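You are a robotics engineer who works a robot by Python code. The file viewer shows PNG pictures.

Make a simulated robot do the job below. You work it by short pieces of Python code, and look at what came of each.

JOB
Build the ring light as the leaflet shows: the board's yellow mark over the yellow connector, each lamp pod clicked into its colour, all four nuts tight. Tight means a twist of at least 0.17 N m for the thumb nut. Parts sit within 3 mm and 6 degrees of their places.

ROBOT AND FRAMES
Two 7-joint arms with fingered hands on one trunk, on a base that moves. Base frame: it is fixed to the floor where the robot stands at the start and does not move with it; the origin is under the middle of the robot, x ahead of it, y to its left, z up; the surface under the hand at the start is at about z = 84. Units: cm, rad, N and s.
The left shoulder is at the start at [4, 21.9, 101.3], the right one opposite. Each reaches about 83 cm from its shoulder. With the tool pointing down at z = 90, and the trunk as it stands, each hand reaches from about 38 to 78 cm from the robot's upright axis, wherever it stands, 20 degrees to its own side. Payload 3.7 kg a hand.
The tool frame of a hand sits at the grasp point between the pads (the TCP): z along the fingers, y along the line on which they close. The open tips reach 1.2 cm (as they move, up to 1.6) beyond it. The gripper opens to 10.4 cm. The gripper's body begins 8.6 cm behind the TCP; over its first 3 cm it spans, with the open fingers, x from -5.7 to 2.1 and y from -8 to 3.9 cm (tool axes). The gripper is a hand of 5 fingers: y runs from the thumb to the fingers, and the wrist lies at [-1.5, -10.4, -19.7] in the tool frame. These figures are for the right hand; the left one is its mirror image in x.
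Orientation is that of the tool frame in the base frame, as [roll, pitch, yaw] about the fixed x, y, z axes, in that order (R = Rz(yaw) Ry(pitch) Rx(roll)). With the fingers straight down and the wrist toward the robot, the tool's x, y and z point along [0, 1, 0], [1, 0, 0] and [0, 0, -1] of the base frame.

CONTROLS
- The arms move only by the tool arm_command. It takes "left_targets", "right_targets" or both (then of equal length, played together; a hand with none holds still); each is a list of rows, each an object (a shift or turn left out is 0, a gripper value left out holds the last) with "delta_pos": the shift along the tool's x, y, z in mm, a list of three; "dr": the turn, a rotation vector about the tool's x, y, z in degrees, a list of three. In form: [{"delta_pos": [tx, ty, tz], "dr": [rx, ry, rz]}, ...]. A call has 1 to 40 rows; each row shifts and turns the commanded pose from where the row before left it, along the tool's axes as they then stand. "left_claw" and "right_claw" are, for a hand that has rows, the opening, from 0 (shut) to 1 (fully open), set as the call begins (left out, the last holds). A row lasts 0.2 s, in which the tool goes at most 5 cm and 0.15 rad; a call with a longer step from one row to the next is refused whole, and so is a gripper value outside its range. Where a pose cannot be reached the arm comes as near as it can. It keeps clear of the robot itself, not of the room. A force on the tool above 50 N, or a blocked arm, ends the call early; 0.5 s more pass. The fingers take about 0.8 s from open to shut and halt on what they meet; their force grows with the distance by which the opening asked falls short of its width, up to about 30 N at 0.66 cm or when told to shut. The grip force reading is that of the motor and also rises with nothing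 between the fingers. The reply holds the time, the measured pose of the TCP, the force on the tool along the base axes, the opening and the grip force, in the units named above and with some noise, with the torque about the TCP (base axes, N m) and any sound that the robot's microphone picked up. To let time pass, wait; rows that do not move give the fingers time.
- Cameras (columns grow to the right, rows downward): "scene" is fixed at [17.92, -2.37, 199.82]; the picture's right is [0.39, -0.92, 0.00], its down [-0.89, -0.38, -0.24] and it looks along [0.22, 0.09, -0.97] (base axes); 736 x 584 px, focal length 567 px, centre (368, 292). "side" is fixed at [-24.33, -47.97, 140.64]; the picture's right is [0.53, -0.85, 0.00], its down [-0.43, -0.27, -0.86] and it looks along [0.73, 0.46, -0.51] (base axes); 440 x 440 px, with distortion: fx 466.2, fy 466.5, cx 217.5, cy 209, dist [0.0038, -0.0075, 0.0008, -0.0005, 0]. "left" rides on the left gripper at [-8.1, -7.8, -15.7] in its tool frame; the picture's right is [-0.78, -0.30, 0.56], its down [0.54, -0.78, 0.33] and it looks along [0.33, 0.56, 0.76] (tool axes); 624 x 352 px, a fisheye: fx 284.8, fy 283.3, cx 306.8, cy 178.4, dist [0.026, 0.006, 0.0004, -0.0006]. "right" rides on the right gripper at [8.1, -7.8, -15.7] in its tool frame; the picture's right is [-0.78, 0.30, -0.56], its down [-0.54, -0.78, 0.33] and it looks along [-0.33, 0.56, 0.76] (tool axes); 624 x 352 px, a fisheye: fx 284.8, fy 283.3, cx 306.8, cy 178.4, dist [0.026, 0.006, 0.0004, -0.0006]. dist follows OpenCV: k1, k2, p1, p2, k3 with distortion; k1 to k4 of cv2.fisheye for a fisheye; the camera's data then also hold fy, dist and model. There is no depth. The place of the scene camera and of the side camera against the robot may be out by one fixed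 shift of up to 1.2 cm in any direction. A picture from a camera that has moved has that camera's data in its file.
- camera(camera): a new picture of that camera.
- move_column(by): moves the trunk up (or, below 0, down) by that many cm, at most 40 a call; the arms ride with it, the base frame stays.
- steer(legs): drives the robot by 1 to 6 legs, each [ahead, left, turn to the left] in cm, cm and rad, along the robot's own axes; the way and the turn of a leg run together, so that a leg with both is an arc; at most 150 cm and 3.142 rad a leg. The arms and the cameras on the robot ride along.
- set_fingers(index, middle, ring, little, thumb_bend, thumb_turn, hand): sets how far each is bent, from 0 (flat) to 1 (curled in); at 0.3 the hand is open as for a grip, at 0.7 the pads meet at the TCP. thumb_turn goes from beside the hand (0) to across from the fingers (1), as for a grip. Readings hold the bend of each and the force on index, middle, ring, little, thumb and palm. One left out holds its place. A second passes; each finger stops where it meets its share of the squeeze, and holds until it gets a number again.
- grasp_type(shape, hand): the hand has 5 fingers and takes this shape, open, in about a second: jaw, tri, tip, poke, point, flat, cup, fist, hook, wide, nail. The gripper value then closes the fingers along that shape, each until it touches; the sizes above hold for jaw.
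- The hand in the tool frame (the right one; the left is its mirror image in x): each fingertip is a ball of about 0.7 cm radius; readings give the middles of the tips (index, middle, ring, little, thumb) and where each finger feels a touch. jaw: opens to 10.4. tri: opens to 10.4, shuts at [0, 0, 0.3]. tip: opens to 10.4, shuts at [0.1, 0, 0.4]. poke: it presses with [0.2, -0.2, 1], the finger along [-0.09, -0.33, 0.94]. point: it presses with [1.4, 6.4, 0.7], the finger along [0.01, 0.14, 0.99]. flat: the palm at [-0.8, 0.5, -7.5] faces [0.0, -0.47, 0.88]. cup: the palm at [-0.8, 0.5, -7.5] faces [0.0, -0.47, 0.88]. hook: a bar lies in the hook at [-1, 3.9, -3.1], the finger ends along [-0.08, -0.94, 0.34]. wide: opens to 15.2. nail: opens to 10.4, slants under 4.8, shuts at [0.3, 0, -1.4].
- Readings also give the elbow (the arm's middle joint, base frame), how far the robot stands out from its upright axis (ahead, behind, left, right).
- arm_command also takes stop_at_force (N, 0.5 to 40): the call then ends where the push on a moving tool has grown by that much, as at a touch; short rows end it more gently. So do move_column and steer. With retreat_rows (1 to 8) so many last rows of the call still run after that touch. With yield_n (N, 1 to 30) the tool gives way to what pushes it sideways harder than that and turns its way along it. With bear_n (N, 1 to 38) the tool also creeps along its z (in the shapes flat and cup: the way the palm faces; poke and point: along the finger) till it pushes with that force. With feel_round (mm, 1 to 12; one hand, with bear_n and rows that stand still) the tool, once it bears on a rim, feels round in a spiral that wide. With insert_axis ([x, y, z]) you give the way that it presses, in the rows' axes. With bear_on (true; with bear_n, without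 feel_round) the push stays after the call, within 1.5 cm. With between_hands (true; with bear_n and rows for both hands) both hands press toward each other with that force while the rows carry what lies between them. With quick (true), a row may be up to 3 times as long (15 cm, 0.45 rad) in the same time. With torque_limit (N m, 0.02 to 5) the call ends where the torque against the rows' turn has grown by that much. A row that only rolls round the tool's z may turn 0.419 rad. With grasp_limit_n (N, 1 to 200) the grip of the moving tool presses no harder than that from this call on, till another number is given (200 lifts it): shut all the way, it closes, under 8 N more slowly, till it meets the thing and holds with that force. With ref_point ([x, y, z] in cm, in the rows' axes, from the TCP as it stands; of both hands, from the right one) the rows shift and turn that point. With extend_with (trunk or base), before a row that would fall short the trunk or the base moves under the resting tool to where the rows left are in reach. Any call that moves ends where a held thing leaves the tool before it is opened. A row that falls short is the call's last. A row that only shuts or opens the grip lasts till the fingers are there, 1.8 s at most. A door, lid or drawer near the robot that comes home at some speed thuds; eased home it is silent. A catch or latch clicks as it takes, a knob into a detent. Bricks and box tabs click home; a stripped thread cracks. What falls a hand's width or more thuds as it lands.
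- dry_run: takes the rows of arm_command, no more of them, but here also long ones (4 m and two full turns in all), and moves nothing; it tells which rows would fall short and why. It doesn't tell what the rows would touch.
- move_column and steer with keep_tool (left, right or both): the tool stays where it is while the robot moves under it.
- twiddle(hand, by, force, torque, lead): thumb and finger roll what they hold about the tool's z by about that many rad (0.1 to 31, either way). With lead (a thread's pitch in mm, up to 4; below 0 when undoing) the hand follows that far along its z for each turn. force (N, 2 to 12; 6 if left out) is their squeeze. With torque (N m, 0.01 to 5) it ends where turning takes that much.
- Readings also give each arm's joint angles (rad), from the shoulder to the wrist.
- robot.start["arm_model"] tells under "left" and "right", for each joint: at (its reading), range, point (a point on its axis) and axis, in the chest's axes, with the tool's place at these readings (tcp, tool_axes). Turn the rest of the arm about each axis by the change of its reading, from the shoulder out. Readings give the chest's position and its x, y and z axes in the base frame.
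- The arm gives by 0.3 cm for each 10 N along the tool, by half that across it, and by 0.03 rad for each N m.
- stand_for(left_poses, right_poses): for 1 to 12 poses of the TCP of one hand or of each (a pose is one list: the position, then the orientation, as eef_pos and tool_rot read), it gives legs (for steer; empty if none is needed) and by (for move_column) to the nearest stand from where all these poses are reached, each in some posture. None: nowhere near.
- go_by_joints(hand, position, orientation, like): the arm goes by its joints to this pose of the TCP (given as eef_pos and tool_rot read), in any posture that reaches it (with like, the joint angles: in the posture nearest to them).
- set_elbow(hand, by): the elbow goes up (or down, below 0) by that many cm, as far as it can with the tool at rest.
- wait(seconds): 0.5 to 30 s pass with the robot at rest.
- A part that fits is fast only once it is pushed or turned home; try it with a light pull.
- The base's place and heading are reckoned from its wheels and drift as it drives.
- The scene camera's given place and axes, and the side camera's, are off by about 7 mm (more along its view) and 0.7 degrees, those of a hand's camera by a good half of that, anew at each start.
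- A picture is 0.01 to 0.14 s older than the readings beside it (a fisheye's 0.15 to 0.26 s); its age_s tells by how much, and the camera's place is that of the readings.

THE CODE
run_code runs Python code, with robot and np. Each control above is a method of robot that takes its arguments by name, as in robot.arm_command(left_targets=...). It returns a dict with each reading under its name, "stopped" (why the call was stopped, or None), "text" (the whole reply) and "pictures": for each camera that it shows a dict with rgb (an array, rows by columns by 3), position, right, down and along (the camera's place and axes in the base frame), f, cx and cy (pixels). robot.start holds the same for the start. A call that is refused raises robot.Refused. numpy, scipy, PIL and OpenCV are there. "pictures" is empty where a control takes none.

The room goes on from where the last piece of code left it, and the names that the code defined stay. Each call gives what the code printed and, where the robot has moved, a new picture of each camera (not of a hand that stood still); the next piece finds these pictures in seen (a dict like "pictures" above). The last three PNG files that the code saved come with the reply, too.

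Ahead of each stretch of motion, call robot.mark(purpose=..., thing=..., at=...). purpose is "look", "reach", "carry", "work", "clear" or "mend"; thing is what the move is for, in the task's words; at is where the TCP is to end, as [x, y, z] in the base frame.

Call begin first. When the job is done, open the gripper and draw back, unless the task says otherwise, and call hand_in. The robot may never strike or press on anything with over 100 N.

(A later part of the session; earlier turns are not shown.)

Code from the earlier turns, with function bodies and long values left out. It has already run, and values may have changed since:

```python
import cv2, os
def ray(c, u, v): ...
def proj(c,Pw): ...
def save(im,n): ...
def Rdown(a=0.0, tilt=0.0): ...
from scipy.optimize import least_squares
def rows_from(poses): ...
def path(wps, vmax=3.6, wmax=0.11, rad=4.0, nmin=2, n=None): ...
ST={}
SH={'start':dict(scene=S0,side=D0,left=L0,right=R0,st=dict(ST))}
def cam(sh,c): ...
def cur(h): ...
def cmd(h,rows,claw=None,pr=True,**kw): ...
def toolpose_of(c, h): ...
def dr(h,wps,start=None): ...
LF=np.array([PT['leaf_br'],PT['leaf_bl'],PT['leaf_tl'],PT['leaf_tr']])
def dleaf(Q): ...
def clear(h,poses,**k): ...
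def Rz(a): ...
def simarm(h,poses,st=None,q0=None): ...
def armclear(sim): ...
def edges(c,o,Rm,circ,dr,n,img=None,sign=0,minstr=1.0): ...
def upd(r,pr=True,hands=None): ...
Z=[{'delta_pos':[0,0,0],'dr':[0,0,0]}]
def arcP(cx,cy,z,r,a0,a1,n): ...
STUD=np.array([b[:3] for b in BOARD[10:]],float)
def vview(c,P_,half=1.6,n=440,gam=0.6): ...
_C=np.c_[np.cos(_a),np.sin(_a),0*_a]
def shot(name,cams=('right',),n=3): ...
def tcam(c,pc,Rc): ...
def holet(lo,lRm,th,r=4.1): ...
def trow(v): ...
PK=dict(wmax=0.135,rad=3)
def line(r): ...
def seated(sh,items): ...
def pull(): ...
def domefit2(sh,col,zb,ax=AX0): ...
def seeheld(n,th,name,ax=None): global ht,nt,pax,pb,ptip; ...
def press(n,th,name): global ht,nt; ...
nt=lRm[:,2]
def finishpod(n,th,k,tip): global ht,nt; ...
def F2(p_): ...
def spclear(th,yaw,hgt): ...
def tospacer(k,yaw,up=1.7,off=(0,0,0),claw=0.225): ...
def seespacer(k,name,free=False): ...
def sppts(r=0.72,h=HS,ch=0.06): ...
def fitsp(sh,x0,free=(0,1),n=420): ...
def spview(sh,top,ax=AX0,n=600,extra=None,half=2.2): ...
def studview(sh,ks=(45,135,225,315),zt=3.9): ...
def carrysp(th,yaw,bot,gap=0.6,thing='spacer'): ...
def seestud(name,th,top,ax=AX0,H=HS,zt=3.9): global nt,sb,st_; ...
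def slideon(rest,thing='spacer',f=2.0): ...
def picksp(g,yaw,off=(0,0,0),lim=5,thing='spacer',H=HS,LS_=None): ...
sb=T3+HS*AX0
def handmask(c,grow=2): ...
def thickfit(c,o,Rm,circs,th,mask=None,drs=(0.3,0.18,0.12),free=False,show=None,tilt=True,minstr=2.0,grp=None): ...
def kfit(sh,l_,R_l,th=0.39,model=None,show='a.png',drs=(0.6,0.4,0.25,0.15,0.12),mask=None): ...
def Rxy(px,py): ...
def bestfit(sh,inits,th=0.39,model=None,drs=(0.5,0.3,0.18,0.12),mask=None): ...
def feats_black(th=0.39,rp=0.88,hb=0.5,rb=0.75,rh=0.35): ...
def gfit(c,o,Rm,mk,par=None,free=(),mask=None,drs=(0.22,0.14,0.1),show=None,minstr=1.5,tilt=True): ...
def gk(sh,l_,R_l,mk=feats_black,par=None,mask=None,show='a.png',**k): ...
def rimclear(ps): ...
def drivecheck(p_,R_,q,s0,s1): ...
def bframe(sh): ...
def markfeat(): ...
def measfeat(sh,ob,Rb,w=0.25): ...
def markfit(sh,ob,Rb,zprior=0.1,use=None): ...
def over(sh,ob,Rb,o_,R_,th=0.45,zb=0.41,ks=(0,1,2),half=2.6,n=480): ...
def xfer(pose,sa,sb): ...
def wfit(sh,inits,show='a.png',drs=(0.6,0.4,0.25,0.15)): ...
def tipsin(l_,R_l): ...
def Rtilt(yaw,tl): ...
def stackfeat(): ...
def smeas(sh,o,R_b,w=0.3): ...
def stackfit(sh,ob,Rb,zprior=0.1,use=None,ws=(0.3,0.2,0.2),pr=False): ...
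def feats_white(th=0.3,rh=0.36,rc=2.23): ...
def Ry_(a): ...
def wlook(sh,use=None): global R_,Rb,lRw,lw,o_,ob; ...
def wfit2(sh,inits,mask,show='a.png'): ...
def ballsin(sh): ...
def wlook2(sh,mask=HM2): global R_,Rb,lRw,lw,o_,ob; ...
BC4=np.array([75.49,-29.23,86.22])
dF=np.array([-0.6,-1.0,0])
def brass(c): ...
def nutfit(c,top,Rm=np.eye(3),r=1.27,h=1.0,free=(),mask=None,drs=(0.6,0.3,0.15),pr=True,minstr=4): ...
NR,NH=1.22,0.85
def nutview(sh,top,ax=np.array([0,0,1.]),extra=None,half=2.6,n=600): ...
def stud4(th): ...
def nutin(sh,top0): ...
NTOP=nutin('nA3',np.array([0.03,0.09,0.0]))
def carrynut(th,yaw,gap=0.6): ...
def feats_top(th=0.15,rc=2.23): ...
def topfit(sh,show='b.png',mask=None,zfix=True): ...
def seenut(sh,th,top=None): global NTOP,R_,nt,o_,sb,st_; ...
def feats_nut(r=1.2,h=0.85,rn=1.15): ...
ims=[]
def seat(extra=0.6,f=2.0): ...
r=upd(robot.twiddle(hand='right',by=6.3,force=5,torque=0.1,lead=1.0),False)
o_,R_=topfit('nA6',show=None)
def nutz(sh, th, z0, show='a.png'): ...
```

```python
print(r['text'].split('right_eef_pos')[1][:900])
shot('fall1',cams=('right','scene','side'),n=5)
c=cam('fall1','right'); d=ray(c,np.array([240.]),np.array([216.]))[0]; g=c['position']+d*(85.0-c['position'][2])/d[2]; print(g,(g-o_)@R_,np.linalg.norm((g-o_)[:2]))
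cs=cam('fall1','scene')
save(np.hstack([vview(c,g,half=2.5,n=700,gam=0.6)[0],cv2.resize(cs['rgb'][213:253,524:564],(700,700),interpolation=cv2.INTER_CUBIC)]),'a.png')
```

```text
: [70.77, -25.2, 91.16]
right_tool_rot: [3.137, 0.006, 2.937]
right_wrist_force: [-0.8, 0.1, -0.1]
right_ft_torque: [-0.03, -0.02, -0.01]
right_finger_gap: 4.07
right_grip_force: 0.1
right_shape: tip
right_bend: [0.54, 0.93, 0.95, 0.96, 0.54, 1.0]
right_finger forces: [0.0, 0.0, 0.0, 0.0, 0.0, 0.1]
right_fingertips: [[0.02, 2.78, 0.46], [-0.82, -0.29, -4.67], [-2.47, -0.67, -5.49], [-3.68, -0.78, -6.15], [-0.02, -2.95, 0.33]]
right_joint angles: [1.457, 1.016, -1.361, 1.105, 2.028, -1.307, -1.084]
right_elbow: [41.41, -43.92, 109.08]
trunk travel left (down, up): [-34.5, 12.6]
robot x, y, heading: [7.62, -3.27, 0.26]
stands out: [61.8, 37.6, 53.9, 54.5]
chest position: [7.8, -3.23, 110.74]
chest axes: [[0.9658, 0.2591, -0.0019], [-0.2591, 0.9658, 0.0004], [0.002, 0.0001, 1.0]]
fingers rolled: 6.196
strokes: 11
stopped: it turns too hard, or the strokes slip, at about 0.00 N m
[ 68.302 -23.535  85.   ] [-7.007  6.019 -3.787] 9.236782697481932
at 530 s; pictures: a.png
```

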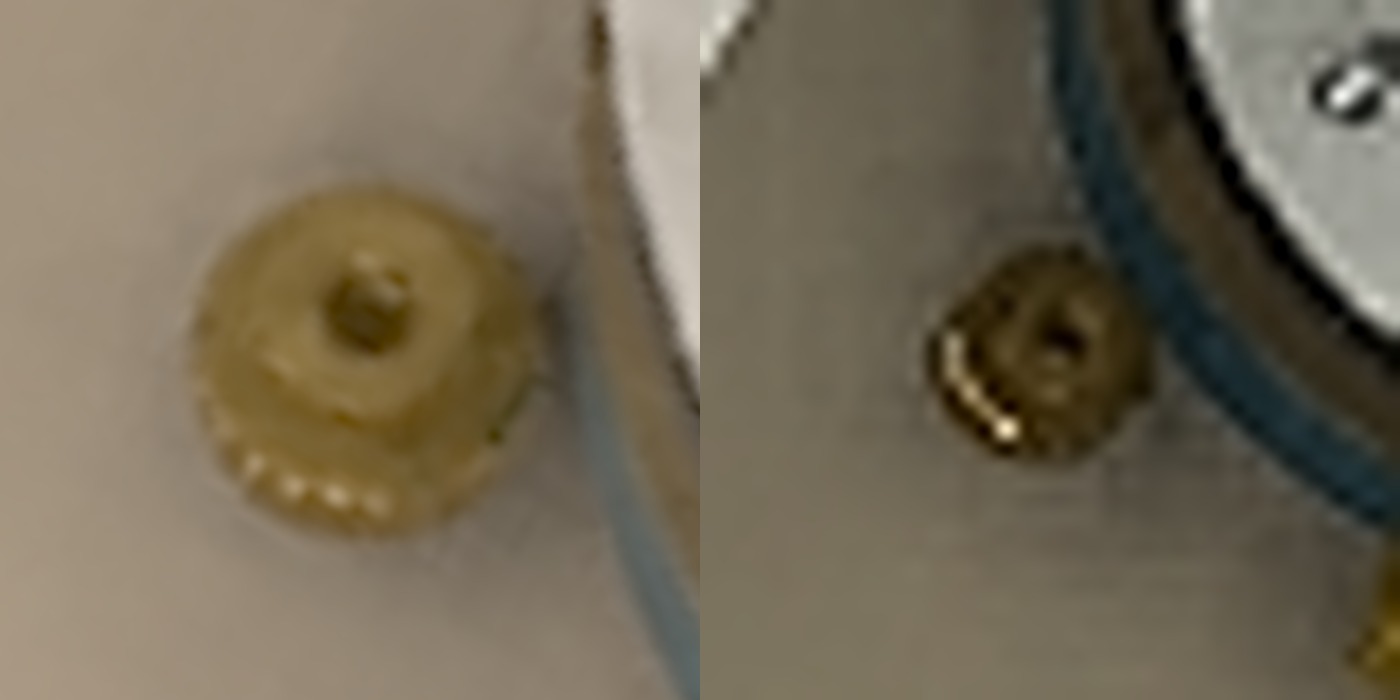

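```python
c=cam('fall1','right')
nF,_,pp,e=nutfit(c,[68.3,-23.55,84.95],free=('r','h')); print((nF-o_)@R_,np.linalg.norm((nF-o_)[:2]))
im,to,a=vview(c,nF,half=2.2,n=700,gam=0.6)
for z_,r_,col in ((0,1.22,(255,0,0)),(-0.85,1.22,(255,0,0)),(0.45,0.8,(0,255,0)),(0.45,0.33,(0,255,0))):
    for u in to(_C[::3]*r_+nF+[0,0,z_]): cv2.circle(im,(int(u[0]),int(u[1])),1,col,-1)
save(im,'a.png')
def Rroll(yaw,ro): return Rdown(yaw)@Ry_(ro)
PIN=np.array([0,0.05,0.35])
def pinpose(g,yaw,ro): Rt=Rroll(yaw,ro); return np.array(g,float)-Rt@PIN,Rt
p,R=cur('right')
for yaw in (40,50,60):
  for ro in (-20,-30,-40):
    pl=pinpose(nF+[0,0,0.1],yaw,ro); ps=path([(p,R),(pl[0]+[0,0,6],pl[1]),pl],**PK); sim=simarm('right',ps)
    print('pick',yaw,ro,clear('right',ps,gap=4),armclear(sim)[0],'err %.2f mg %.2f'%(max(s[1] for s in sim),sim[-1][2]))
for g in ([47,-31,85.6],[62,-33,85.3]):
  for yaw in (30,50,70,90,110,130):
    out=[]
    for ro in (55,-45):
        pl=pinpose(g,yaw,ro); p0=pinpose(np.array(g)+[0,0,3],yaw,0); ps=path([(p,R),p0,pl],**PK); sim=simarm('right',ps)
        out.append((ro,clear('right',ps[-3:],gap=4)[0],'err %.2f mg %.2f'%(sim[-1][1],sim[-1][2]),np.round(sim[-1][3][3]).tolist(),np.round(sim[-1][3][5]).tolist()))
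    print(g,yaw,out)
```

```text
nut [ 68.476 -23.527  84.95 ] r 1.213 h 0.84 med 0.018 48
[-6.832  6.021 -3.837] 9.106495581209282
pick 40 -20 (2.5, 10, 10) 6.4 err 0.00 mg 0.68
pick 40 -30 (1.2, 11, 10) 4.5 err 0.00 mg 0.60
pick 40 -40 (0.1, 11, 10) 3.0 err 0.00 mg 0.54
pick 50 -20 (5.1, 9, 10) 8.1 err 0.00 mg 0.71
pick 50 -30 (4.1, 10, 10) 6.6 err 0.00 mg 0.61
pick 50 -40 (3.1, 11, 10) 5.4 err 0.00 mg 0.53
pick 60 -20 (7.6, 8, 10) 9.8 err 0.00 mg 0.77
pick 60 -30 (6.7, 6, 8) 8.6 err 0.00 mg 0.64
pick 60 -40 (5.6, 8, 8) 7.8 err 0.00 mg 0.55
[47, -31, 85.6] 30 [(55, 15.6, 'err 0.00 mg 0.04', [21.0, -55.0, 110.0], [47.0, -51.0, 96.0]), (-45, 10.8, 'err 14.10 mg 0.00', [27.0, -53.0, 109.0], [36.0, -27.0, 98.0])]
[47, -31, 85.6] 50 [(55, 15.1, 'err 0.00 mg 0.08', [28.0, -53.0, 110.0], [54.0, -50.0, 96.0]), (-45, 12.4, 'err 14.06 mg 0.00', [16.0, -55.0, 112.0], [33.0, -34.0, 99.0])]
[47, -31, 85.6] 70 [(55, 14.2, 'err 0.00 mg 0.24', [33.0, -51.0, 107.0], [60.0, -47.0, 96.0]), (-45, 13.4, 'err 3.44 mg 0.00', [9.0, -54.0, 110.0], [32.0, -37.0, 100.0])]
[47, -31, 85.6] 90 [(55, 13.0, 'err 0.00 mg 0.15', [37.0, -47.0, 106.0], [64.0, -41.0, 96.0]), (-45, 14.7, 'err 0.00 mg 0.14', [10.0, -54.0, 112.0], [34.0, -41.0, 101.0])]
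[47, -31, 85.6] 110 [(55, 10.5, 'err 0.82 mg 0.00', [41.0, -44.0, 105.0], [67.0, -35.0, 96.0]), (-45, 14.3, 'err 0.00 mg 0.34', [13.0, -55.0, 112.0], [38.0, -45.0, 101.0])]
[47, -31, 85.6] 130 [(55, 7.4, 'err 1.22 mg 0.00', [44.0, -40.0, 109.0], [67.0, -28.0, 96.0]), (-45, 14.4, 'err 0.00 mg 0.25', [18.0, -55.0, 113.0], [44.0, -47.0, 101.0])]
[62, -33, 85.3] 30 [(55, 20.7, 'err 0.00 mg 0.01', [35.0, -49.0, 106.0], [62.0, -53.0, 96.0]), (-45, 7.3, 'err 0.00 mg 0.31', [32.0, -51.0, 108.0], [46.0, -27.0, 101.0])]
[62, -33, 85.3] 50 [(55, 19.9, 'err 0.00 mg 0.17', [43.0, -41.0, 103.0], [69.0, -52.0, 96.0]), (-45, 11.8, 'err 0.00 mg 0.31', [27.0, -53.0, 110.0], [45.0, -33.0, 101.0])]
[62, -33, 85.3] 70 [(55, 19.2, 'err 6.22 mg 0.08', [44.0, -39.0, 104.0], [71.0, -48.0, 98.0]), (-45, 13.0, 'err 0.00 mg 0.42', [24.0, -54.0, 111.0], [46.0, -38.0, 101.0])]
[62, -33, 85.3] 90 [(55, 18.1, 'err 12.31 mg 0.06', [46.0, -36.0, 105.0], [74.0, -42.0, 100.0]), (-45, 15.0, 'err 0.00 mg 0.50', [24.0, -54.0, 112.0], [49.0, -43.0, 101.0])]
[62, -33, 85.3] 110 [(55, 16.8, 'err 14.70 mg 0.04', [47.0, -34.0, 106.0], [75.0, -36.0, 100.0]), (-45, 16.2, 'err 0.00 mg 0.23', [26.0, -54.0, 111.0], [53.0, -47.0, 101.0])]
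[62, -33, 85.3] 130 [(55, 14.4, 'err 16.86 mg 0.04', [48.0, -29.0, 107.0], [77.0, -28.0, 100.0]), (-45, 16.5, 'err 0.00 mg 0.29', [30.0, -52.0, 108.0], [59.0, -49.0, 101.0])]
at 530 s; pictures: a.png
```

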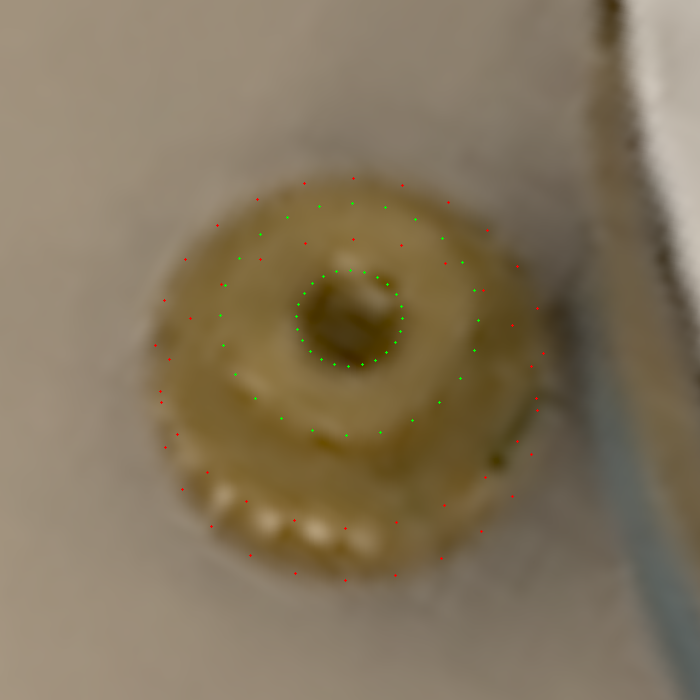

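```python
c=cam('nA1','right'); im=c['rgb'].copy()
for dd,col in ((np.zeros(3),(255,0,0)),(dF,(0,255,0)),(dF+[-0.64,-1.05,0],(0,0,255))):
    for u in proj(c,np.linspace(LF[0],LF[1],30)+dd).tolist()+proj(c,np.linspace(LF[0],LF[3],30)+dd).tolist()+proj(c,np.linspace(LF[1],LF[2],30)+dd).tolist()+proj(c,np.linspace(LF[3],LF[2],30)+dd).tolist():
        if 0<=u[0]<624 and 0<=u[1]<352: im[int(u[1]),int(u[0])]=col
save(cv2.resize(im[0:130,180:440],None,fx=5,fy=5,interpolation=cv2.INTER_NEAREST),'a.png'); print(LF)
HP=np.array([[0,2.6,0.35,.75],[0.1,3.4,-1.2,.85],[0.3,4.3,-3.5,.95],[0.6,3.5,-8,1.2],[0,-2.65,0.3,.75],[0,-3.6,-1.3,1.0],[0,-4.7,-3.5,1.5],[-0.5,-4.5,-7,2],
 [-0.9,0.3,-3.4,.8],[-1,2.8,-4.2,.95],[-2.5,0.3,-4,.8],[-2.7,2.8,-4.5,.95],[-3.8,0,-5,.75],[-4.3,2.4,-5.3,.9],[-4.9,2.5,-7.5,.9],[-4.7,2.9,-9.6,1],[-4.7,-3,-10.6,1],[-4.7,-7,-11.6,1],[1.1,2.9,-9.6,1],[1.1,-7,-10,1],[-1.5,-10.4,-19.7,6.5],[8.1,-7.8,-16.5,3.0]])
def handgap(ps,skip=(0,4)):
    best={}
    for p_,R_t in ps:
        Q=HP[:,:3]@R_t.T+p_; rr=HP[:,3]; keep=np.ones(len(HP),bool); keep[list(skip)]=False
        d={'table':np.where(Q[:,1]>-43.5-rr,Q[:,2]-84.05-rr,99)[keep]}
        dr_=np.linalg.norm(Q[:,:2]-BC4[:2],axis=1)-7.6; dz=Q[:,2]-88.8; d['stack']=np.hypot(np.maximum(dr_,0),np.maximum(dz,0))-rr
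        d['studs']=np.min([np.hypot(np.linalg.norm(Q[:,:2]-stud4(t_)[:2],axis=1)-0.3,np.maximum(Q[:,2]-90.2,0)) for t_ in (45,135,225,315)],0)-rr
        d['conn']=np.linalg.norm(np.maximum(np.abs(Q-[67,-29.4,84.8])-[1,1.4,0.85],0),axis=1)-rr
        d['tray']=np.linalg.norm(np.maximum(np.abs(Q-[41.3,-33.4,84.6])-[16,7.5,0.65],0),axis=1)-rr
        d['leaf']=dleaf(Q-dF)-rr
        for k,v in d.items(): best[k]=min(best.get(k,99),round(float(v.min()),1))
    return best
p,R=cur('right')
for yaw,ro in ((55,-40),(60,-45),(65,-48)):
    pl=pinpose(nF+[0,0,0.1],yaw,ro); w=[(pl[0]+[0,0,6],pl[1]),pl]; ps=path([(p,R)]+w,**PK); print('pick',yaw,ro,handgap(ps),armclear(simarm('right',ps))[0],dr('right',w)[:60])
pk=pinpose(nF+[0,0,0.1],60,-45)
for g in ([61,-33,86.8],[61,-35,86.8]):
  for yaw in (25,35,45):
    for ro in (65,72):
        pl=pinpose(g,yaw,ro); w=[(pk[0]+[0,0,6],pk[1]),pinpose(np.array(g)+[0,0,3],0.5*(60+yaw),10),pl]; ps=path(w,**PK)
        print(g,yaw,ro,handgap([pl]),dr('right',w)[:110])
```

```text
[[ 49.471 -12.878  84.2  ]
 [ 52.672  28.947  84.2  ]
 [ 67.622  27.833 110.489]
 [ 64.455 -14.063 110.459]]
pick 55 -40 {'table': 1.3, 'stack': 0.9, 'studs': 1.4, 'conn': 1.2, 'tray': 5.5, 'leaf': 3.8} 6.6 every row is in reach
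pick 60 -45 {'table': 1.2, 'stack': 0.7, 'studs': 1.4, 'conn': 1.0, 'tray': 4.4, 'leaf': 5.0} 7.4 every row is in reach
pick 65 -48 {'table': 1.1, 'stack': 0.5, 'studs': 1.4, 'conn': 0.8, 'tray': 2.8, 'leaf': 5.6} 8.4 every row is in reach
[61, -33, 86.8] 25 65 {'table': 0.3, 'stack': 1.9, 'studs': 3.7, 'conn': 2.2, 'tray': 1.3, 'leaf': 20.2} every row is in reach
[61, -33, 86.8] 25 72 {'table': -0.5, 'stack': 2.0, 'studs': 3.7, 'conn': 2.2, 'tray': 1.3, 'leaf': 20.2} every row is in reach
[61, -33, 86.8] 35 65 {'table': 0.3, 'stack': 1.4, 'studs': 3.1, 'conn': 1.9, 'tray': 1.4, 'leaf': 19.8} every row is in reach
[61, -33, 86.8] 35 72 {'table': -0.5, 'stack': 1.4, 'studs': 3.2, 'conn': 1.8, 'tray': 1.4, 'leaf': 19.8} every row is in reach
[61, -33, 86.8] 45 65 {'table': 0.3, 'stack': 1.1, 'studs': 1.9, 'conn': 1.8, 'tray': 1.7, 'leaf': 19.4} every row is in reach
[61, -33, 86.8] 45 72 {'table': -0.5, 'stack': 1.0, 'studs': 1.8, 'conn': 1.7, 'tray': 1.7, 'leaf': 19.4} right hand would fall short: row 3 (row 3: joint 6 at its end (1 is at the shoulder); short by 0.2 cm and 0.05
[61, -35, 86.8] 25 65 {'table': 0.3, 'stack': 3.0, 'studs': 4.3, 'conn': 3.5, 'tray': 1.3, 'leaf': 21.9} every row is in reach
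[61, -35, 86.8] 25 72 {'table': -0.5, 'stack': 3.1, 'studs': 4.3, 'conn': 3.5, 'tray': 1.3, 'leaf': 21.9} every row is in reach
[61, -35, 86.8] 35 65 {'table': 0.3, 'stack': 2.4, 'studs': 3.8, 'conn': 3.3, 'tray': 1.4, 'leaf': 21.5} every row is in reach
[61, -35, 86.8] 35 72 {'table': -0.5, 'stack': 2.4, 'studs': 3.8, 'conn': 3.3, 'tray': 1.4, 'leaf': 21.5} every row is in reach
[61, -35, 86.8] 45 65 {'table': 0.3, 'stack': 1.9, 'studs': 3.3, 'conn': 2.9, 'tray': 1.7, 'leaf': 21.1} every row is in reach
[61, -35, 86.8] 45 72 {'table': -0.5, 'stack': 1.9, 'studs': 3.4, 'conn': 2.9, 'tray': 1.7, 'leaf': 21.1} right hand would fall short: row 3 (row 3: joint 6 at its end (1 is at the shoulder); short by 0.6 cm and 0.14
at 530 s; pictures: scene, side, a.png
```

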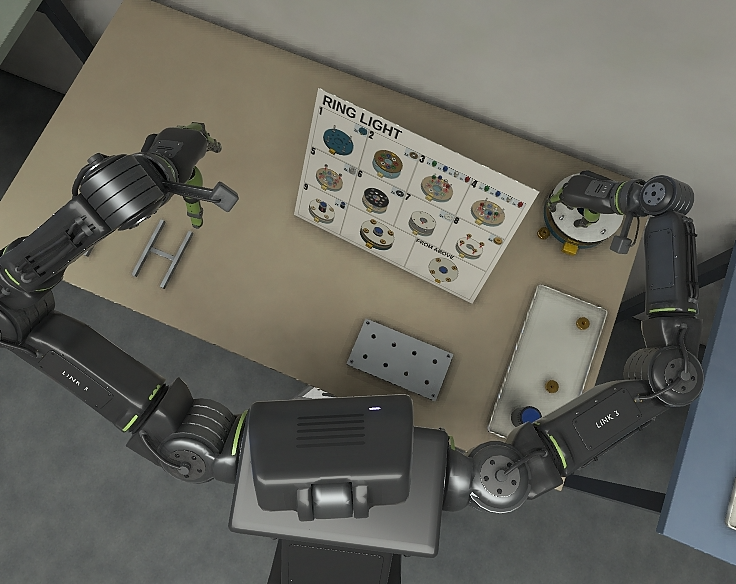

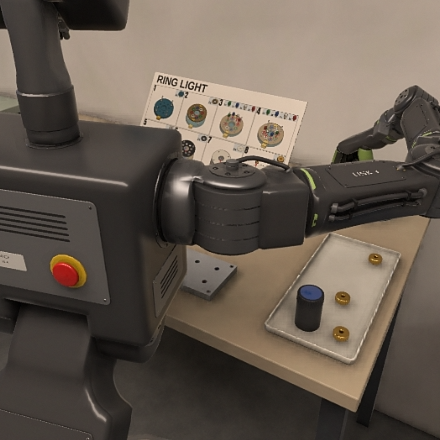

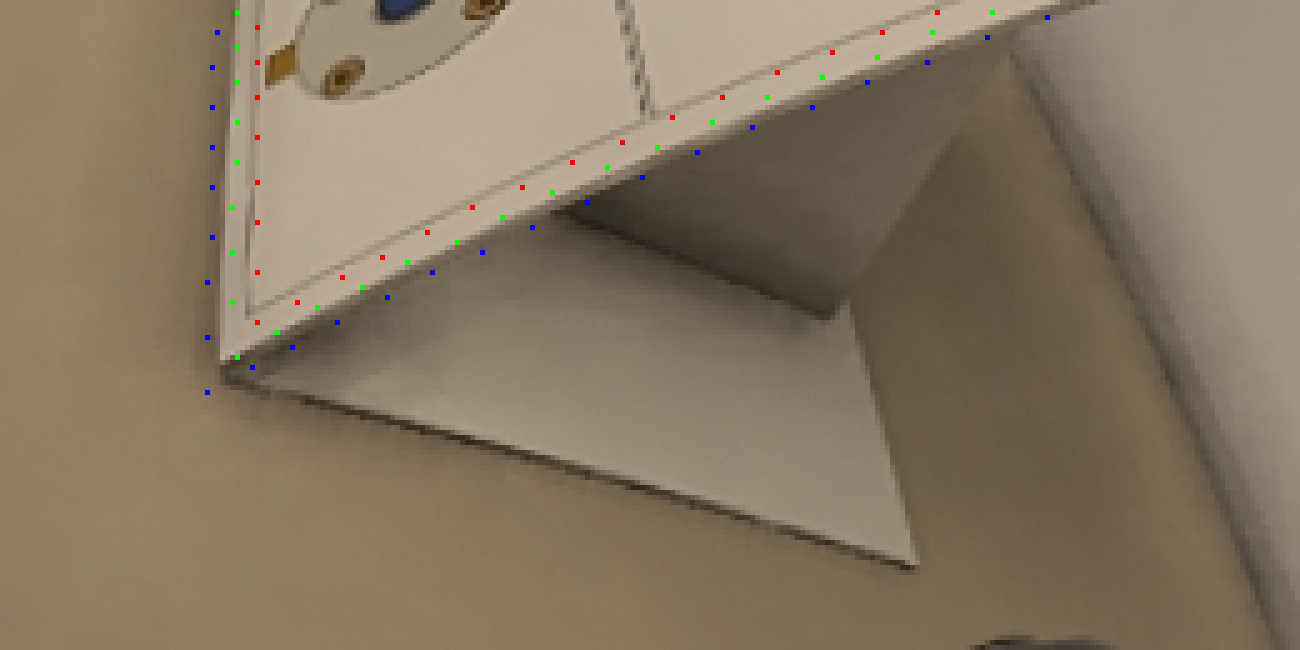

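```python
cs=cam('fall1','scene')
for uv in ((660,533),(700,380),(735,255)):
    d=ray(cs,np.array([float(uv[0])]),np.array([float(uv[1])]))[0]; print(uv,[np.round(cs['position']+d*(z-cs['position'][2])/d[2],1) for z in (75,84)])
p,R=cur('right'); pk=pinpose(nF+[0,0,2.3],58,-50)
w=[(p+[-0.5,0.3,2.5],R),pinpose(nF+[-1.0,0.6,7.5],64,-25),pinpose(nF+[0,0,5],58,-50),pk]
ps=path([(p,R)]+w,**PK); t=dr('right',w); hg=handgap(ps[1:],skip=()); print(len(ps),hg,armclear(simarm('right',ps))[0],t)
assert t.startswith('every') and hg['leaf']>3 and hg['stack']>0.5 and hg['studs']>0.5
robot.mark(purpose='mend',thing='fallen thumb nut',at=[float(v) for v in pk[0]])
r=cmd('right',rows_from(ps)+Z*2,claw=0.35,pr=False); line(r); print(r['right_fingertips'])
shot('fall2',n=4); c=cam('fall2','right'); nF2,_,pp,e=nutfit(c,nF,r=1.213,h=0.84)
def ballsw(sh):
    pc,Rc=toolpose_of(SH[sh]['right'],'right'); return pc,Rc,np.array(ST['right_fingertips'])[[0,4]]@Rc.T+pc
pc,Rc,B=ballsw('fall2'); print(B,B.mean(0)-nF2)
im,to,a=vview(c,nF2+[0,0,0.8],half=3.5,n=800,gam=0.6)
for z_,r_,col in ((0,1.22,(255,0,0)),(-0.85,1.22,(255,0,0)),(0.45,0.8,(0,255,0)),(0.45,0.33,(0,255,0))):
    for u in to(_C[::3]*r_+nF2+[0,0,z_]): cv2.circle(im,(int(u[0]),int(u[1])),1,col,-1)
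save(im,'a.png')
```

```text
(660, 533) [array([ 22.4, -65.9,  75. ]), array([ 22. , -61.3,  84. ])]
(700, 380) [array([ 55.7, -65.2,  75. ]), array([ 52.9, -60.6,  84. ])]
(735, 255) [array([ 86.4, -65. ,  75. ]), array([ 81.4, -60.4,  84. ])]
12 {'table': 2.5, 'stack': 0.8, 'studs': 1.6, 'conn': 2.0, 'tray': 5.5, 'leaf': 4.4} 7.0 every row is in reach
t 532.2 [68.2, -23.41, 87.41] gap 3.64 ff [0.0, 0.0, 0.0, 0.0, 0.0, 0.1] F [-0.18, -0.12, -0.09] stop None []
[[-0.01, 2.59, 0.35], [-0.82, -0.29, -4.67], [-2.47, -0.67, -5.49], [-3.65, -0.78, -6.22], [-0.03, -2.61, 0.31]]
nut [ 68.1   -23.268  84.95 ] r 1.213 h 0.84 med 0.036 47
[[ 69.82  -21.212  87.183]
 [ 67.036 -25.603  87.285]] [ 0.328 -0.14   2.284]
at 532 s; pictures: scene, right, side, a.png
```

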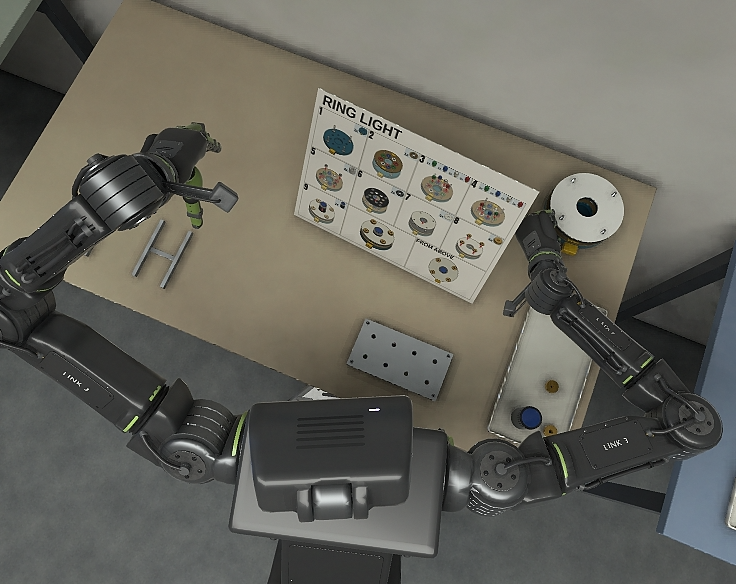

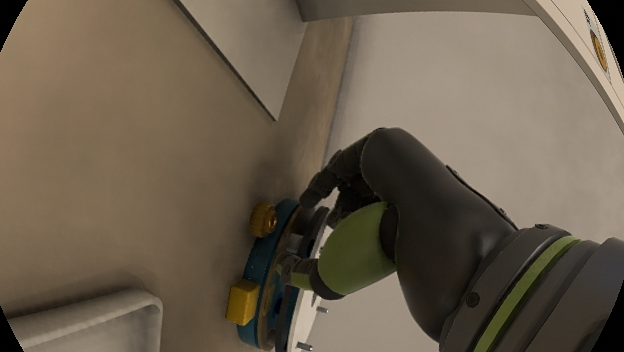

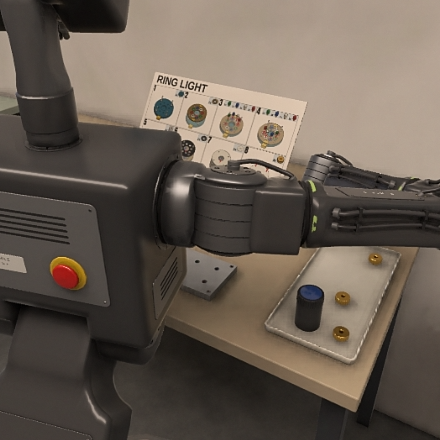

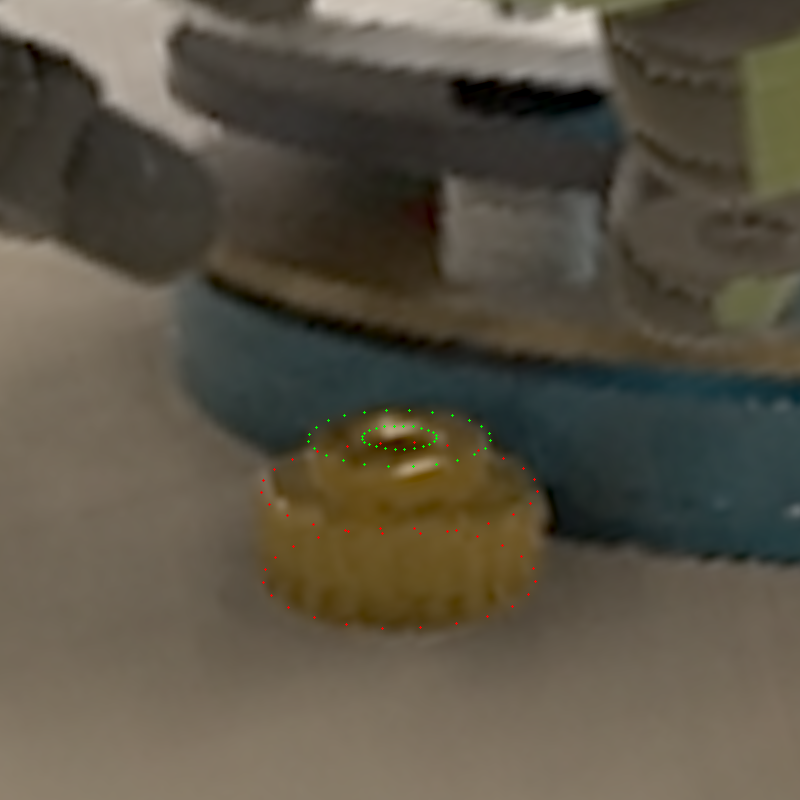

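```python
t3,_,_,_=nutfit(c,nF,r=1.213,h=0.92,free=('z',))
dn=Rc.T@np.array([0,0,-1.]); d0=Rc.T@np.array([0.0,0.08,0])
rows=[trow(d0+dn*0.4),trow(dn*0.5),trow(dn*0.5),trow(dn*0.35)]+[trow(dn*0.15)]*5+Z
r=cmd('right',rows,stop_at_force=1.8,pr=False); line(r); print(r['right_fingertips'],r.get('right_touch'))
def seefall(sh,g):
    shot(sh,n=4); c=cam(sh,'right'); pc,Rc,B=ballsw(sh); print('balls',B,B.mean(0)-g)
    im,to,a=vview(c,g+[0,0,0.3],half=3.5,n=800,gam=0.6)
    for z_,r_,col in ((0,1.22,(255,0,0)),(-0.9,1.22,(255,0,0)),(0.42,0.8,(0,255,0))):
        for u in to(_C[::3]*r_+g+[0,0,z_]): cv2.circle(im,(int(u[0]),int(u[1])),1,col,-1)
    for u in to(B): cv2.circle(im,(int(u[0]),int(u[1])),3,(0,255,255),-1)
    save(im,'a.png'); return c
c=seefall('fall3',np.array([68.45,-23.31,84.97]))
```

```text
nut [ 67.917 -23.219  85.108] r 1.213 h 0.92 med 0.031 47
t 534.4 [68.16, -23.21, 85.19] gap 3.64 ff [0.4, 0.0, 0.0, 0.1, 0.0, 0.1] F [-0.1, -0.2, 1.0] stop None []
[[-0.01, 2.59, 0.35], [-0.82, -0.29, -4.67], [-2.47, -0.67, -5.49], [-3.65, -0.78, -6.22], [-0.03, -2.61, 0.31]] [[0.3, 2.8, 1.18], None, None, None, None]
balls [[ 69.762 -21.163  84.782]
 [ 66.986 -25.558  84.886]] [-0.076 -0.05  -0.136]
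at 534 s; pictures: scene, right, side, a.png
```

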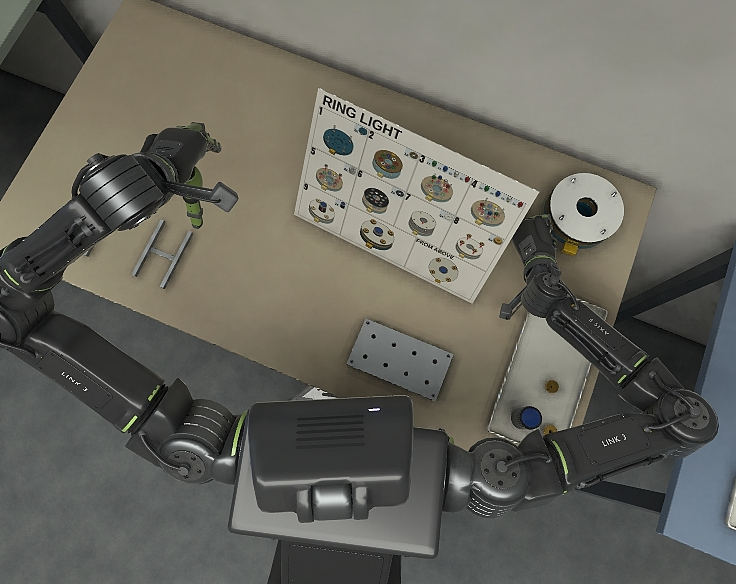

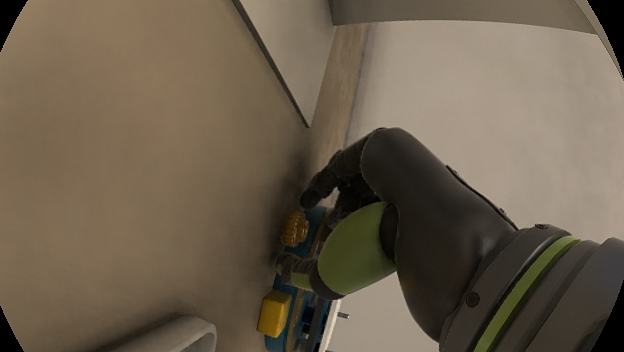

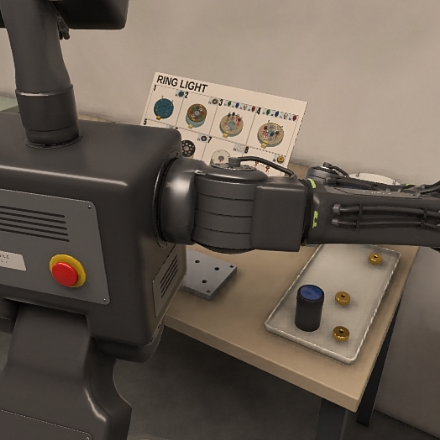

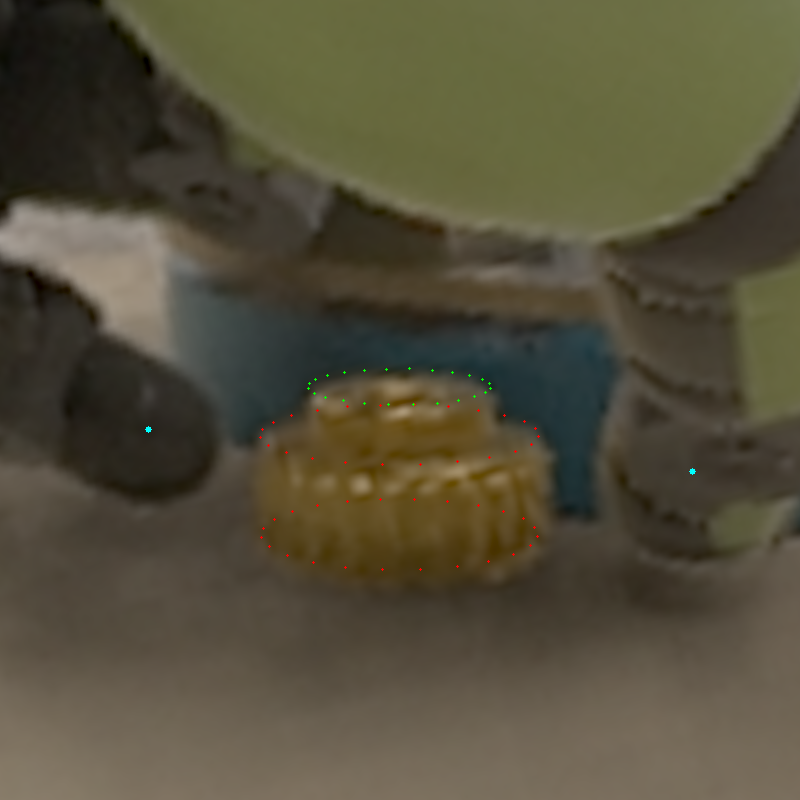

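```python
oS,RS=np.array([75.516,-29.304,86.28]),Rz(1.4)
c=cam('fall3','right'); print(c['position'])
im,to,a=vview(c,np.array([70,-27.5,86.5]),half=9,n=1400,gam=0.55)
def dd(P_,col):
    for u in to(P_@RS.T+oS): cv2.circle(im,(int(u[0]),int(u[1])),1,col,-1)
for z_ in (-2.22,-0.65,0,1.72,2.5): dd(arcP(0,0,z_,7.6,80,260,90)[0],(255,0,0))
for y_ in (-1.36,1.36): dd(np.linspace([-9.35,y_,-2.1],[-9.35,y_,-0.6],10),(0,255,0)); dd(np.linspace([-9.35,y_,-0.6],[-7.6,y_,-0.6],10),(0,255,0))
for k in (1,2,3): dd(_C[::5]*0.3+STUD[k]+[0,0,3.85],(0,255,255))
for z_,r_ in ((0,1.22),(-0.9,1.22),(0.42,0.8)):
    for u in to(_C[::3]*r_+nF+[0,0,z_]): cv2.circle(im,(int(u[0]),int(u[1])),1,(255,255,0),-1)
save(im[330:1000],'a.png')
```

```text
[ 48.937 -20.468  89.307]
at 534 s; pictures: a.png
```

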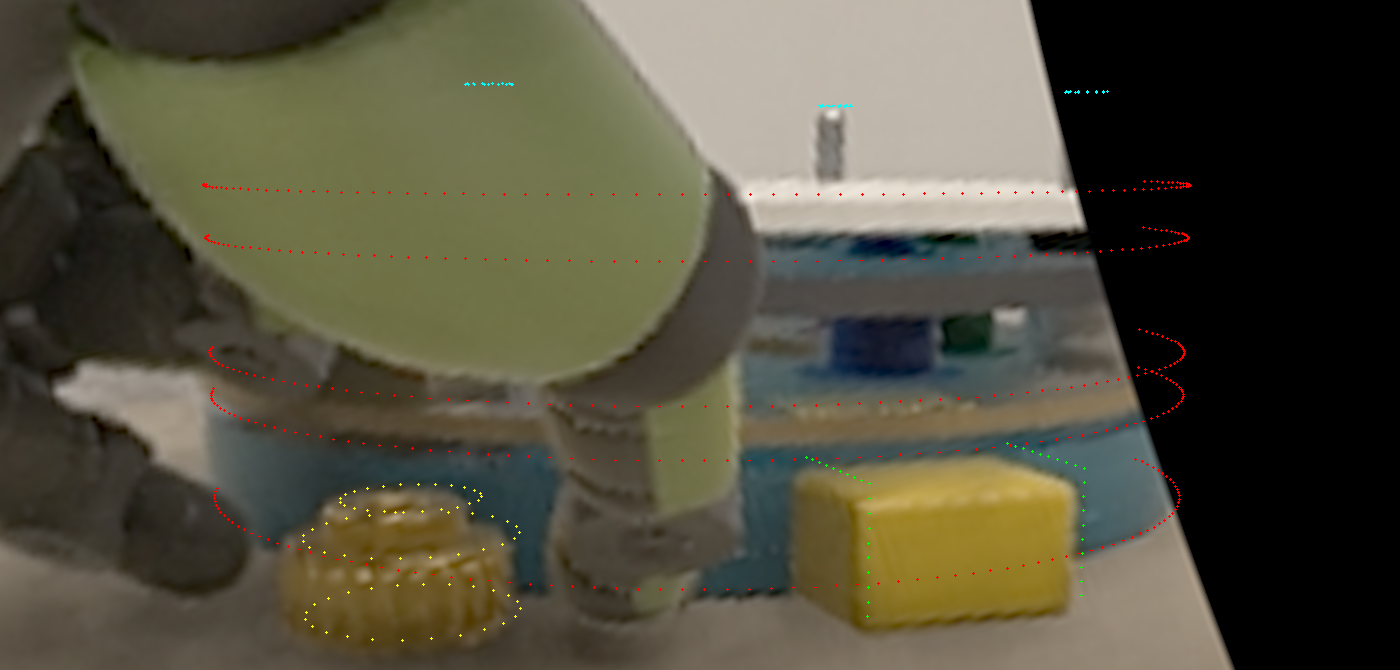

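```python
r=cmd('right',Z*6,claw=0.0,grasp_limit_n=4,pr=False); line(r); print(r['right_fingertips'],r.get('right_touch'))
shot('fall4',n=3); ims=[]
def sidev(sh):
    c=cam(sh,'right'); pc,Rc=toolpose_of(SH[sh]['right'],'right'); return vview(c,pc+Rc@PIN,half=2.8,n=600,gam=0.6)[0]
ims.append(sidev('fall4'))
ff=r['right_finger forces']
if ff[0]>2 and ff[4]>2 and r['right_finger_gap']>1.5:
    pc,Rc=toolpose_of(SH['fall4']['right'],'right'); up=Rc.T@np.array([0,0,1.])
    r=cmd('right',[trow(up*0.3),trow(up*0.5),trow(up*0.4)]+Z*2,pr=False); line(r); print(r['right_fingertips'],r.get('right_touch'))
    shot('fall5',n=3); ims.append(sidev('fall5'))
save(np.hstack(ims),'a.png')
```

```text
t 536.6 [68.28, -23.22, 85.1] gap 1.87 ff [3.8, 0.0, 0.0, 0.0, 3.6, 0.1] F [-0.09, -0.25, 0.42] stop None []
[[0.0, 1.72, 0.39], [-0.79, -0.35, -5.25], [-2.54, -0.68, -5.99], [-3.62, -0.79, -6.53], [-0.01, -1.9, 0.32]] [[0.06, 1.19, 0.59], None, None, None, [0.04, -1.26, 0.32]]
t 537.7 [68.1, -23.44, 86.33] gap 1.87 ff [3.3, 0.1, 0.0, 0.1, 3.2, 0.0] F [-0.05, -0.12, -0.36] stop None []
[[0.0, 1.72, 0.39], [-0.79, -0.35, -5.25], [-2.54, -0.68, -5.99], [-3.62, -0.79, -6.53], [-0.01, -1.9, 0.32]] [[0.0, 1.24, 0.49], None, None, None, [0.01, -1.16, 0.36]]
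at 538 s; pictures: scene, right, side, a.png
```

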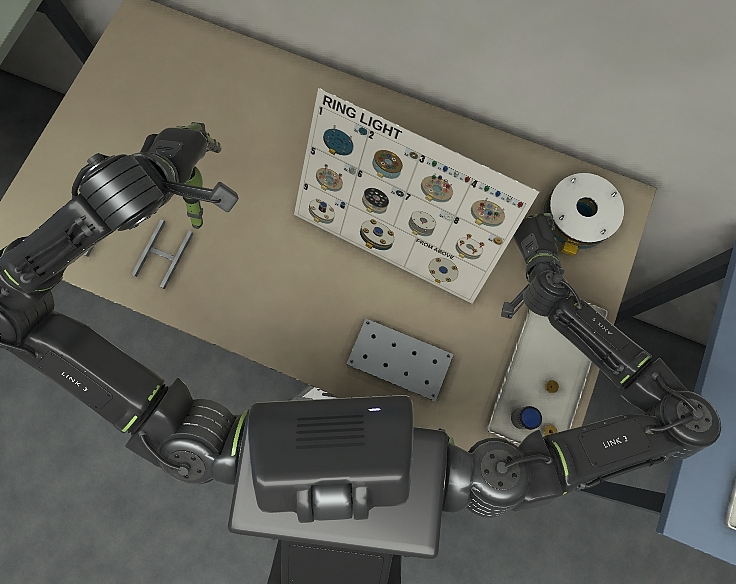

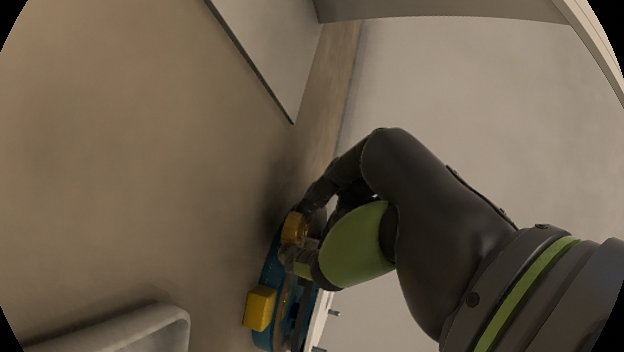

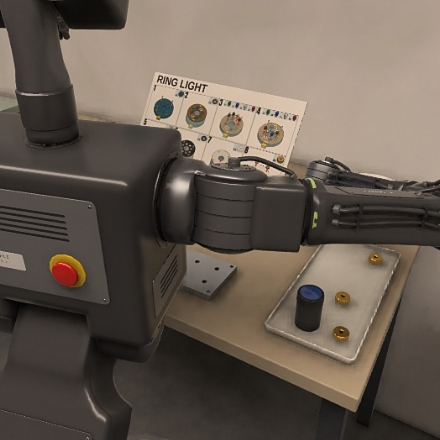

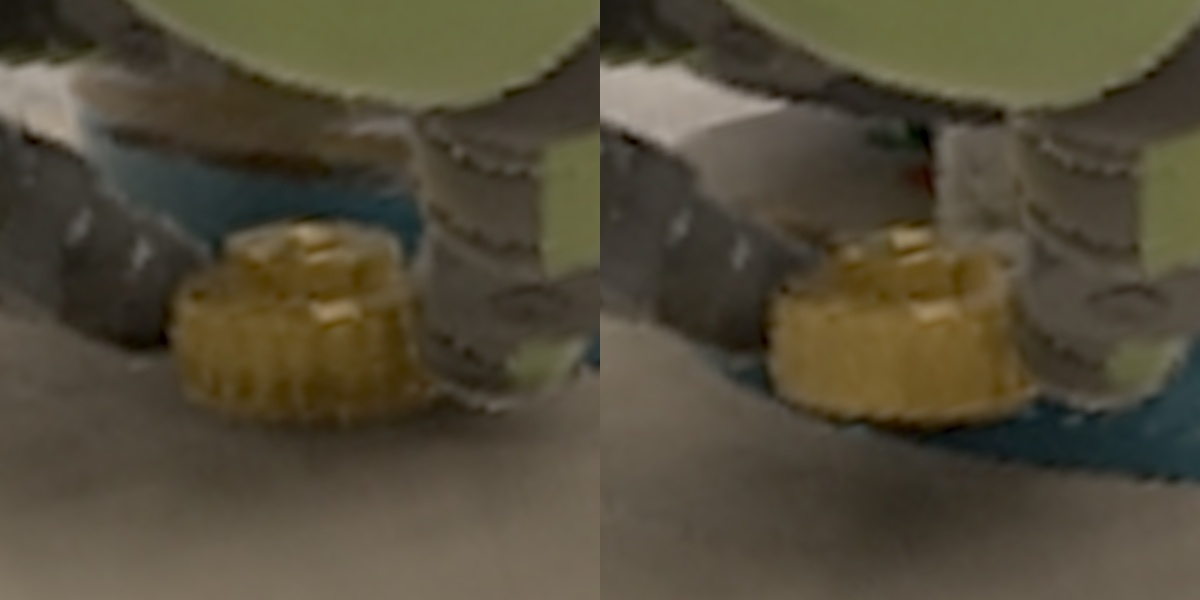

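```python
p,R=cur('right'); g0=p+R@PIN; pl=pinpose([61.7,-33.5,87.15],30,66)
w=[pinpose(g0+[-2.0,-0.3,2.0],57,-47),pinpose([62.3,-29,89.3],48,-5),pinpose([61.7,-33.2,88.8],34,50),pl]
ps=path([(p,R)]+w,wmax=0.135,rad=3); t=dr('right',w); hg=handgap(ps[1:],skip=()); print(len(ps),hg,armclear(simarm('right',ps))[0],t)
assert t.startswith('every') and hg['leaf']>3 and hg['stack']>0.5 and hg['table']>0.25 and hg['tray']>0.5
robot.mark(purpose='mend',thing='fallen thumb nut',at=[float(v) for v in pl[0]])
rows=rows_from(ps)
r=cmd('right',rows[:-5],pr=False) if False else None
r=cmd('right',rows+Z,pr=False); line(r); print(r['right_fingertips'],r.get('right_touch'))
shot('fall6',cams=('right','scene'),n=3); save(sidev('fall6'),'a.png')
```

```text
19 {'table': 0.6, 'stack': 1.3, 'studs': 2.9, 'conn': 1.6, 'tray': 2.1, 'leaf': 4.6} 6.7 every row is in reach
t 541.7 [61.89, -33.75, 87.07] gap 2.06 ff [3.4, 0.0, 0.1, 0.0, 3.5, 0.1] F [0.4, 0.7, -0.3] stop None []
[[0.0, 1.72, 0.39], [-0.79, -0.35, -5.25], [-2.46, -0.6, -6.08], [-3.62, -0.79, -6.53], [0.13, -1.85, 0.3]] [[0.02, 1.23, 0.35], None, None, None, [0.12, -1.16, 0.27]]
at 542 s; pictures: scene, right, side, a.png
```

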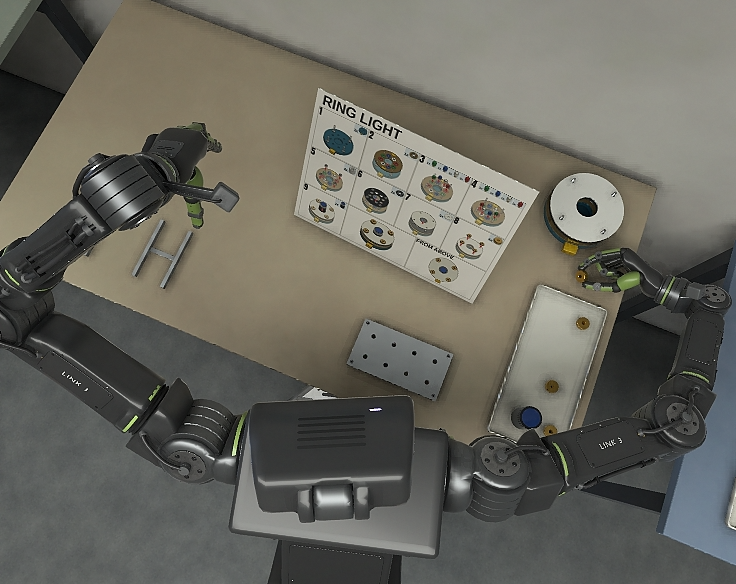

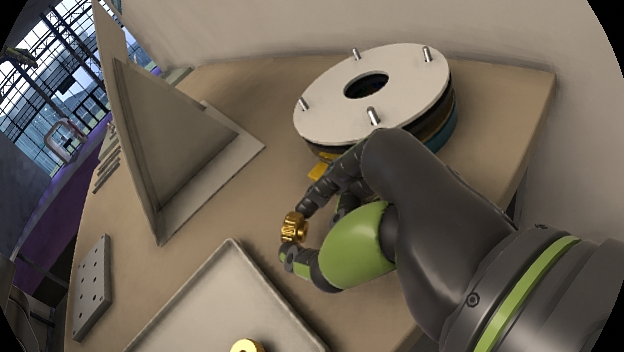

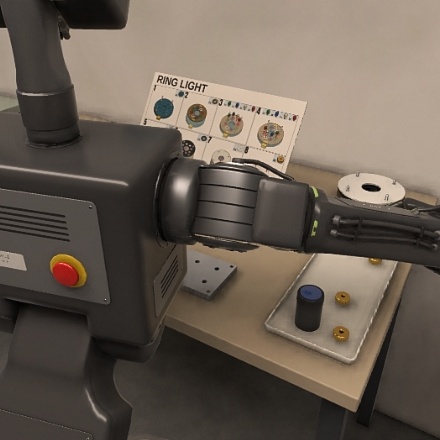

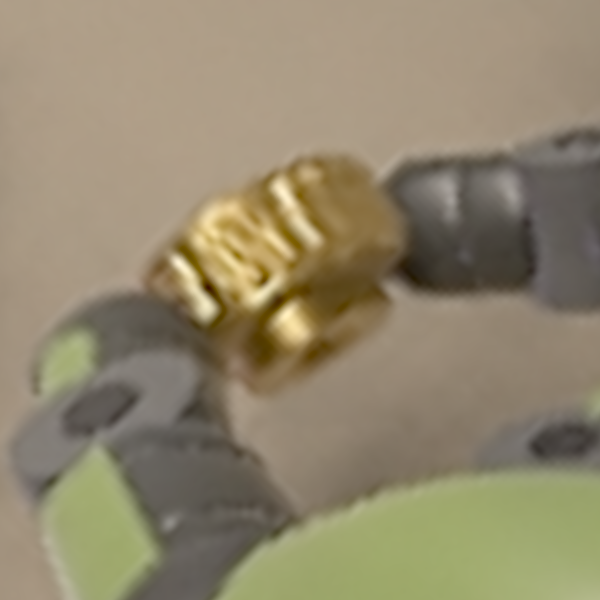

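```python
p,R=cur('right'); dn=R.T@np.array([0,0,-1.])
r=cmd('right',[trow(dn*0.15)]*3,stop_at_force=1.5,pr=False); line(r); print(r.get('right_touch'))
r=cmd('right',Z*5,claw=0.38,pr=False); line(r); print(r['text'][-120:])
shot('fall7',cams=('right','scene'),n=4); c=cam('fall7','right')
save(vview(c,np.array([62,-34,85]),half=4,n=800,gam=0.6)[0],'a.png')
```

```text
t 542.8 [61.75, -33.73, 87.05] gap 2.06 ff [3.5, 0.0, 0.1, 0.9, 3.5, 0.0] F [0.3, -0.4, 0.9] stop stopped in row 3 (right hand): the force on the tool changed by as much as was asked; the commanded pose now lies on the row's line, as far along as the tool got []
[[0.07, 1.27, 0.43], None, None, [-5.07, 1.27, -4.22], [0.16, -1.23, 0.23]]
t 544.8 [61.76, -33.58, 87.1] gap 3.9 ff [0.1, 0.1, 0.0, 2.6, 0.0, 0.0] F [-0.44, -0.28, 1.45] stop None []
sition: [7.69, -3.35, 110.88]
chest axes: [[0.9658, 0.2592, -0.0007], [-0.2592, 0.9658, 0.0007], [0.0008, -0.0005, 1.0]]
at 545 s; pictures: scene, right, side, a.png
```

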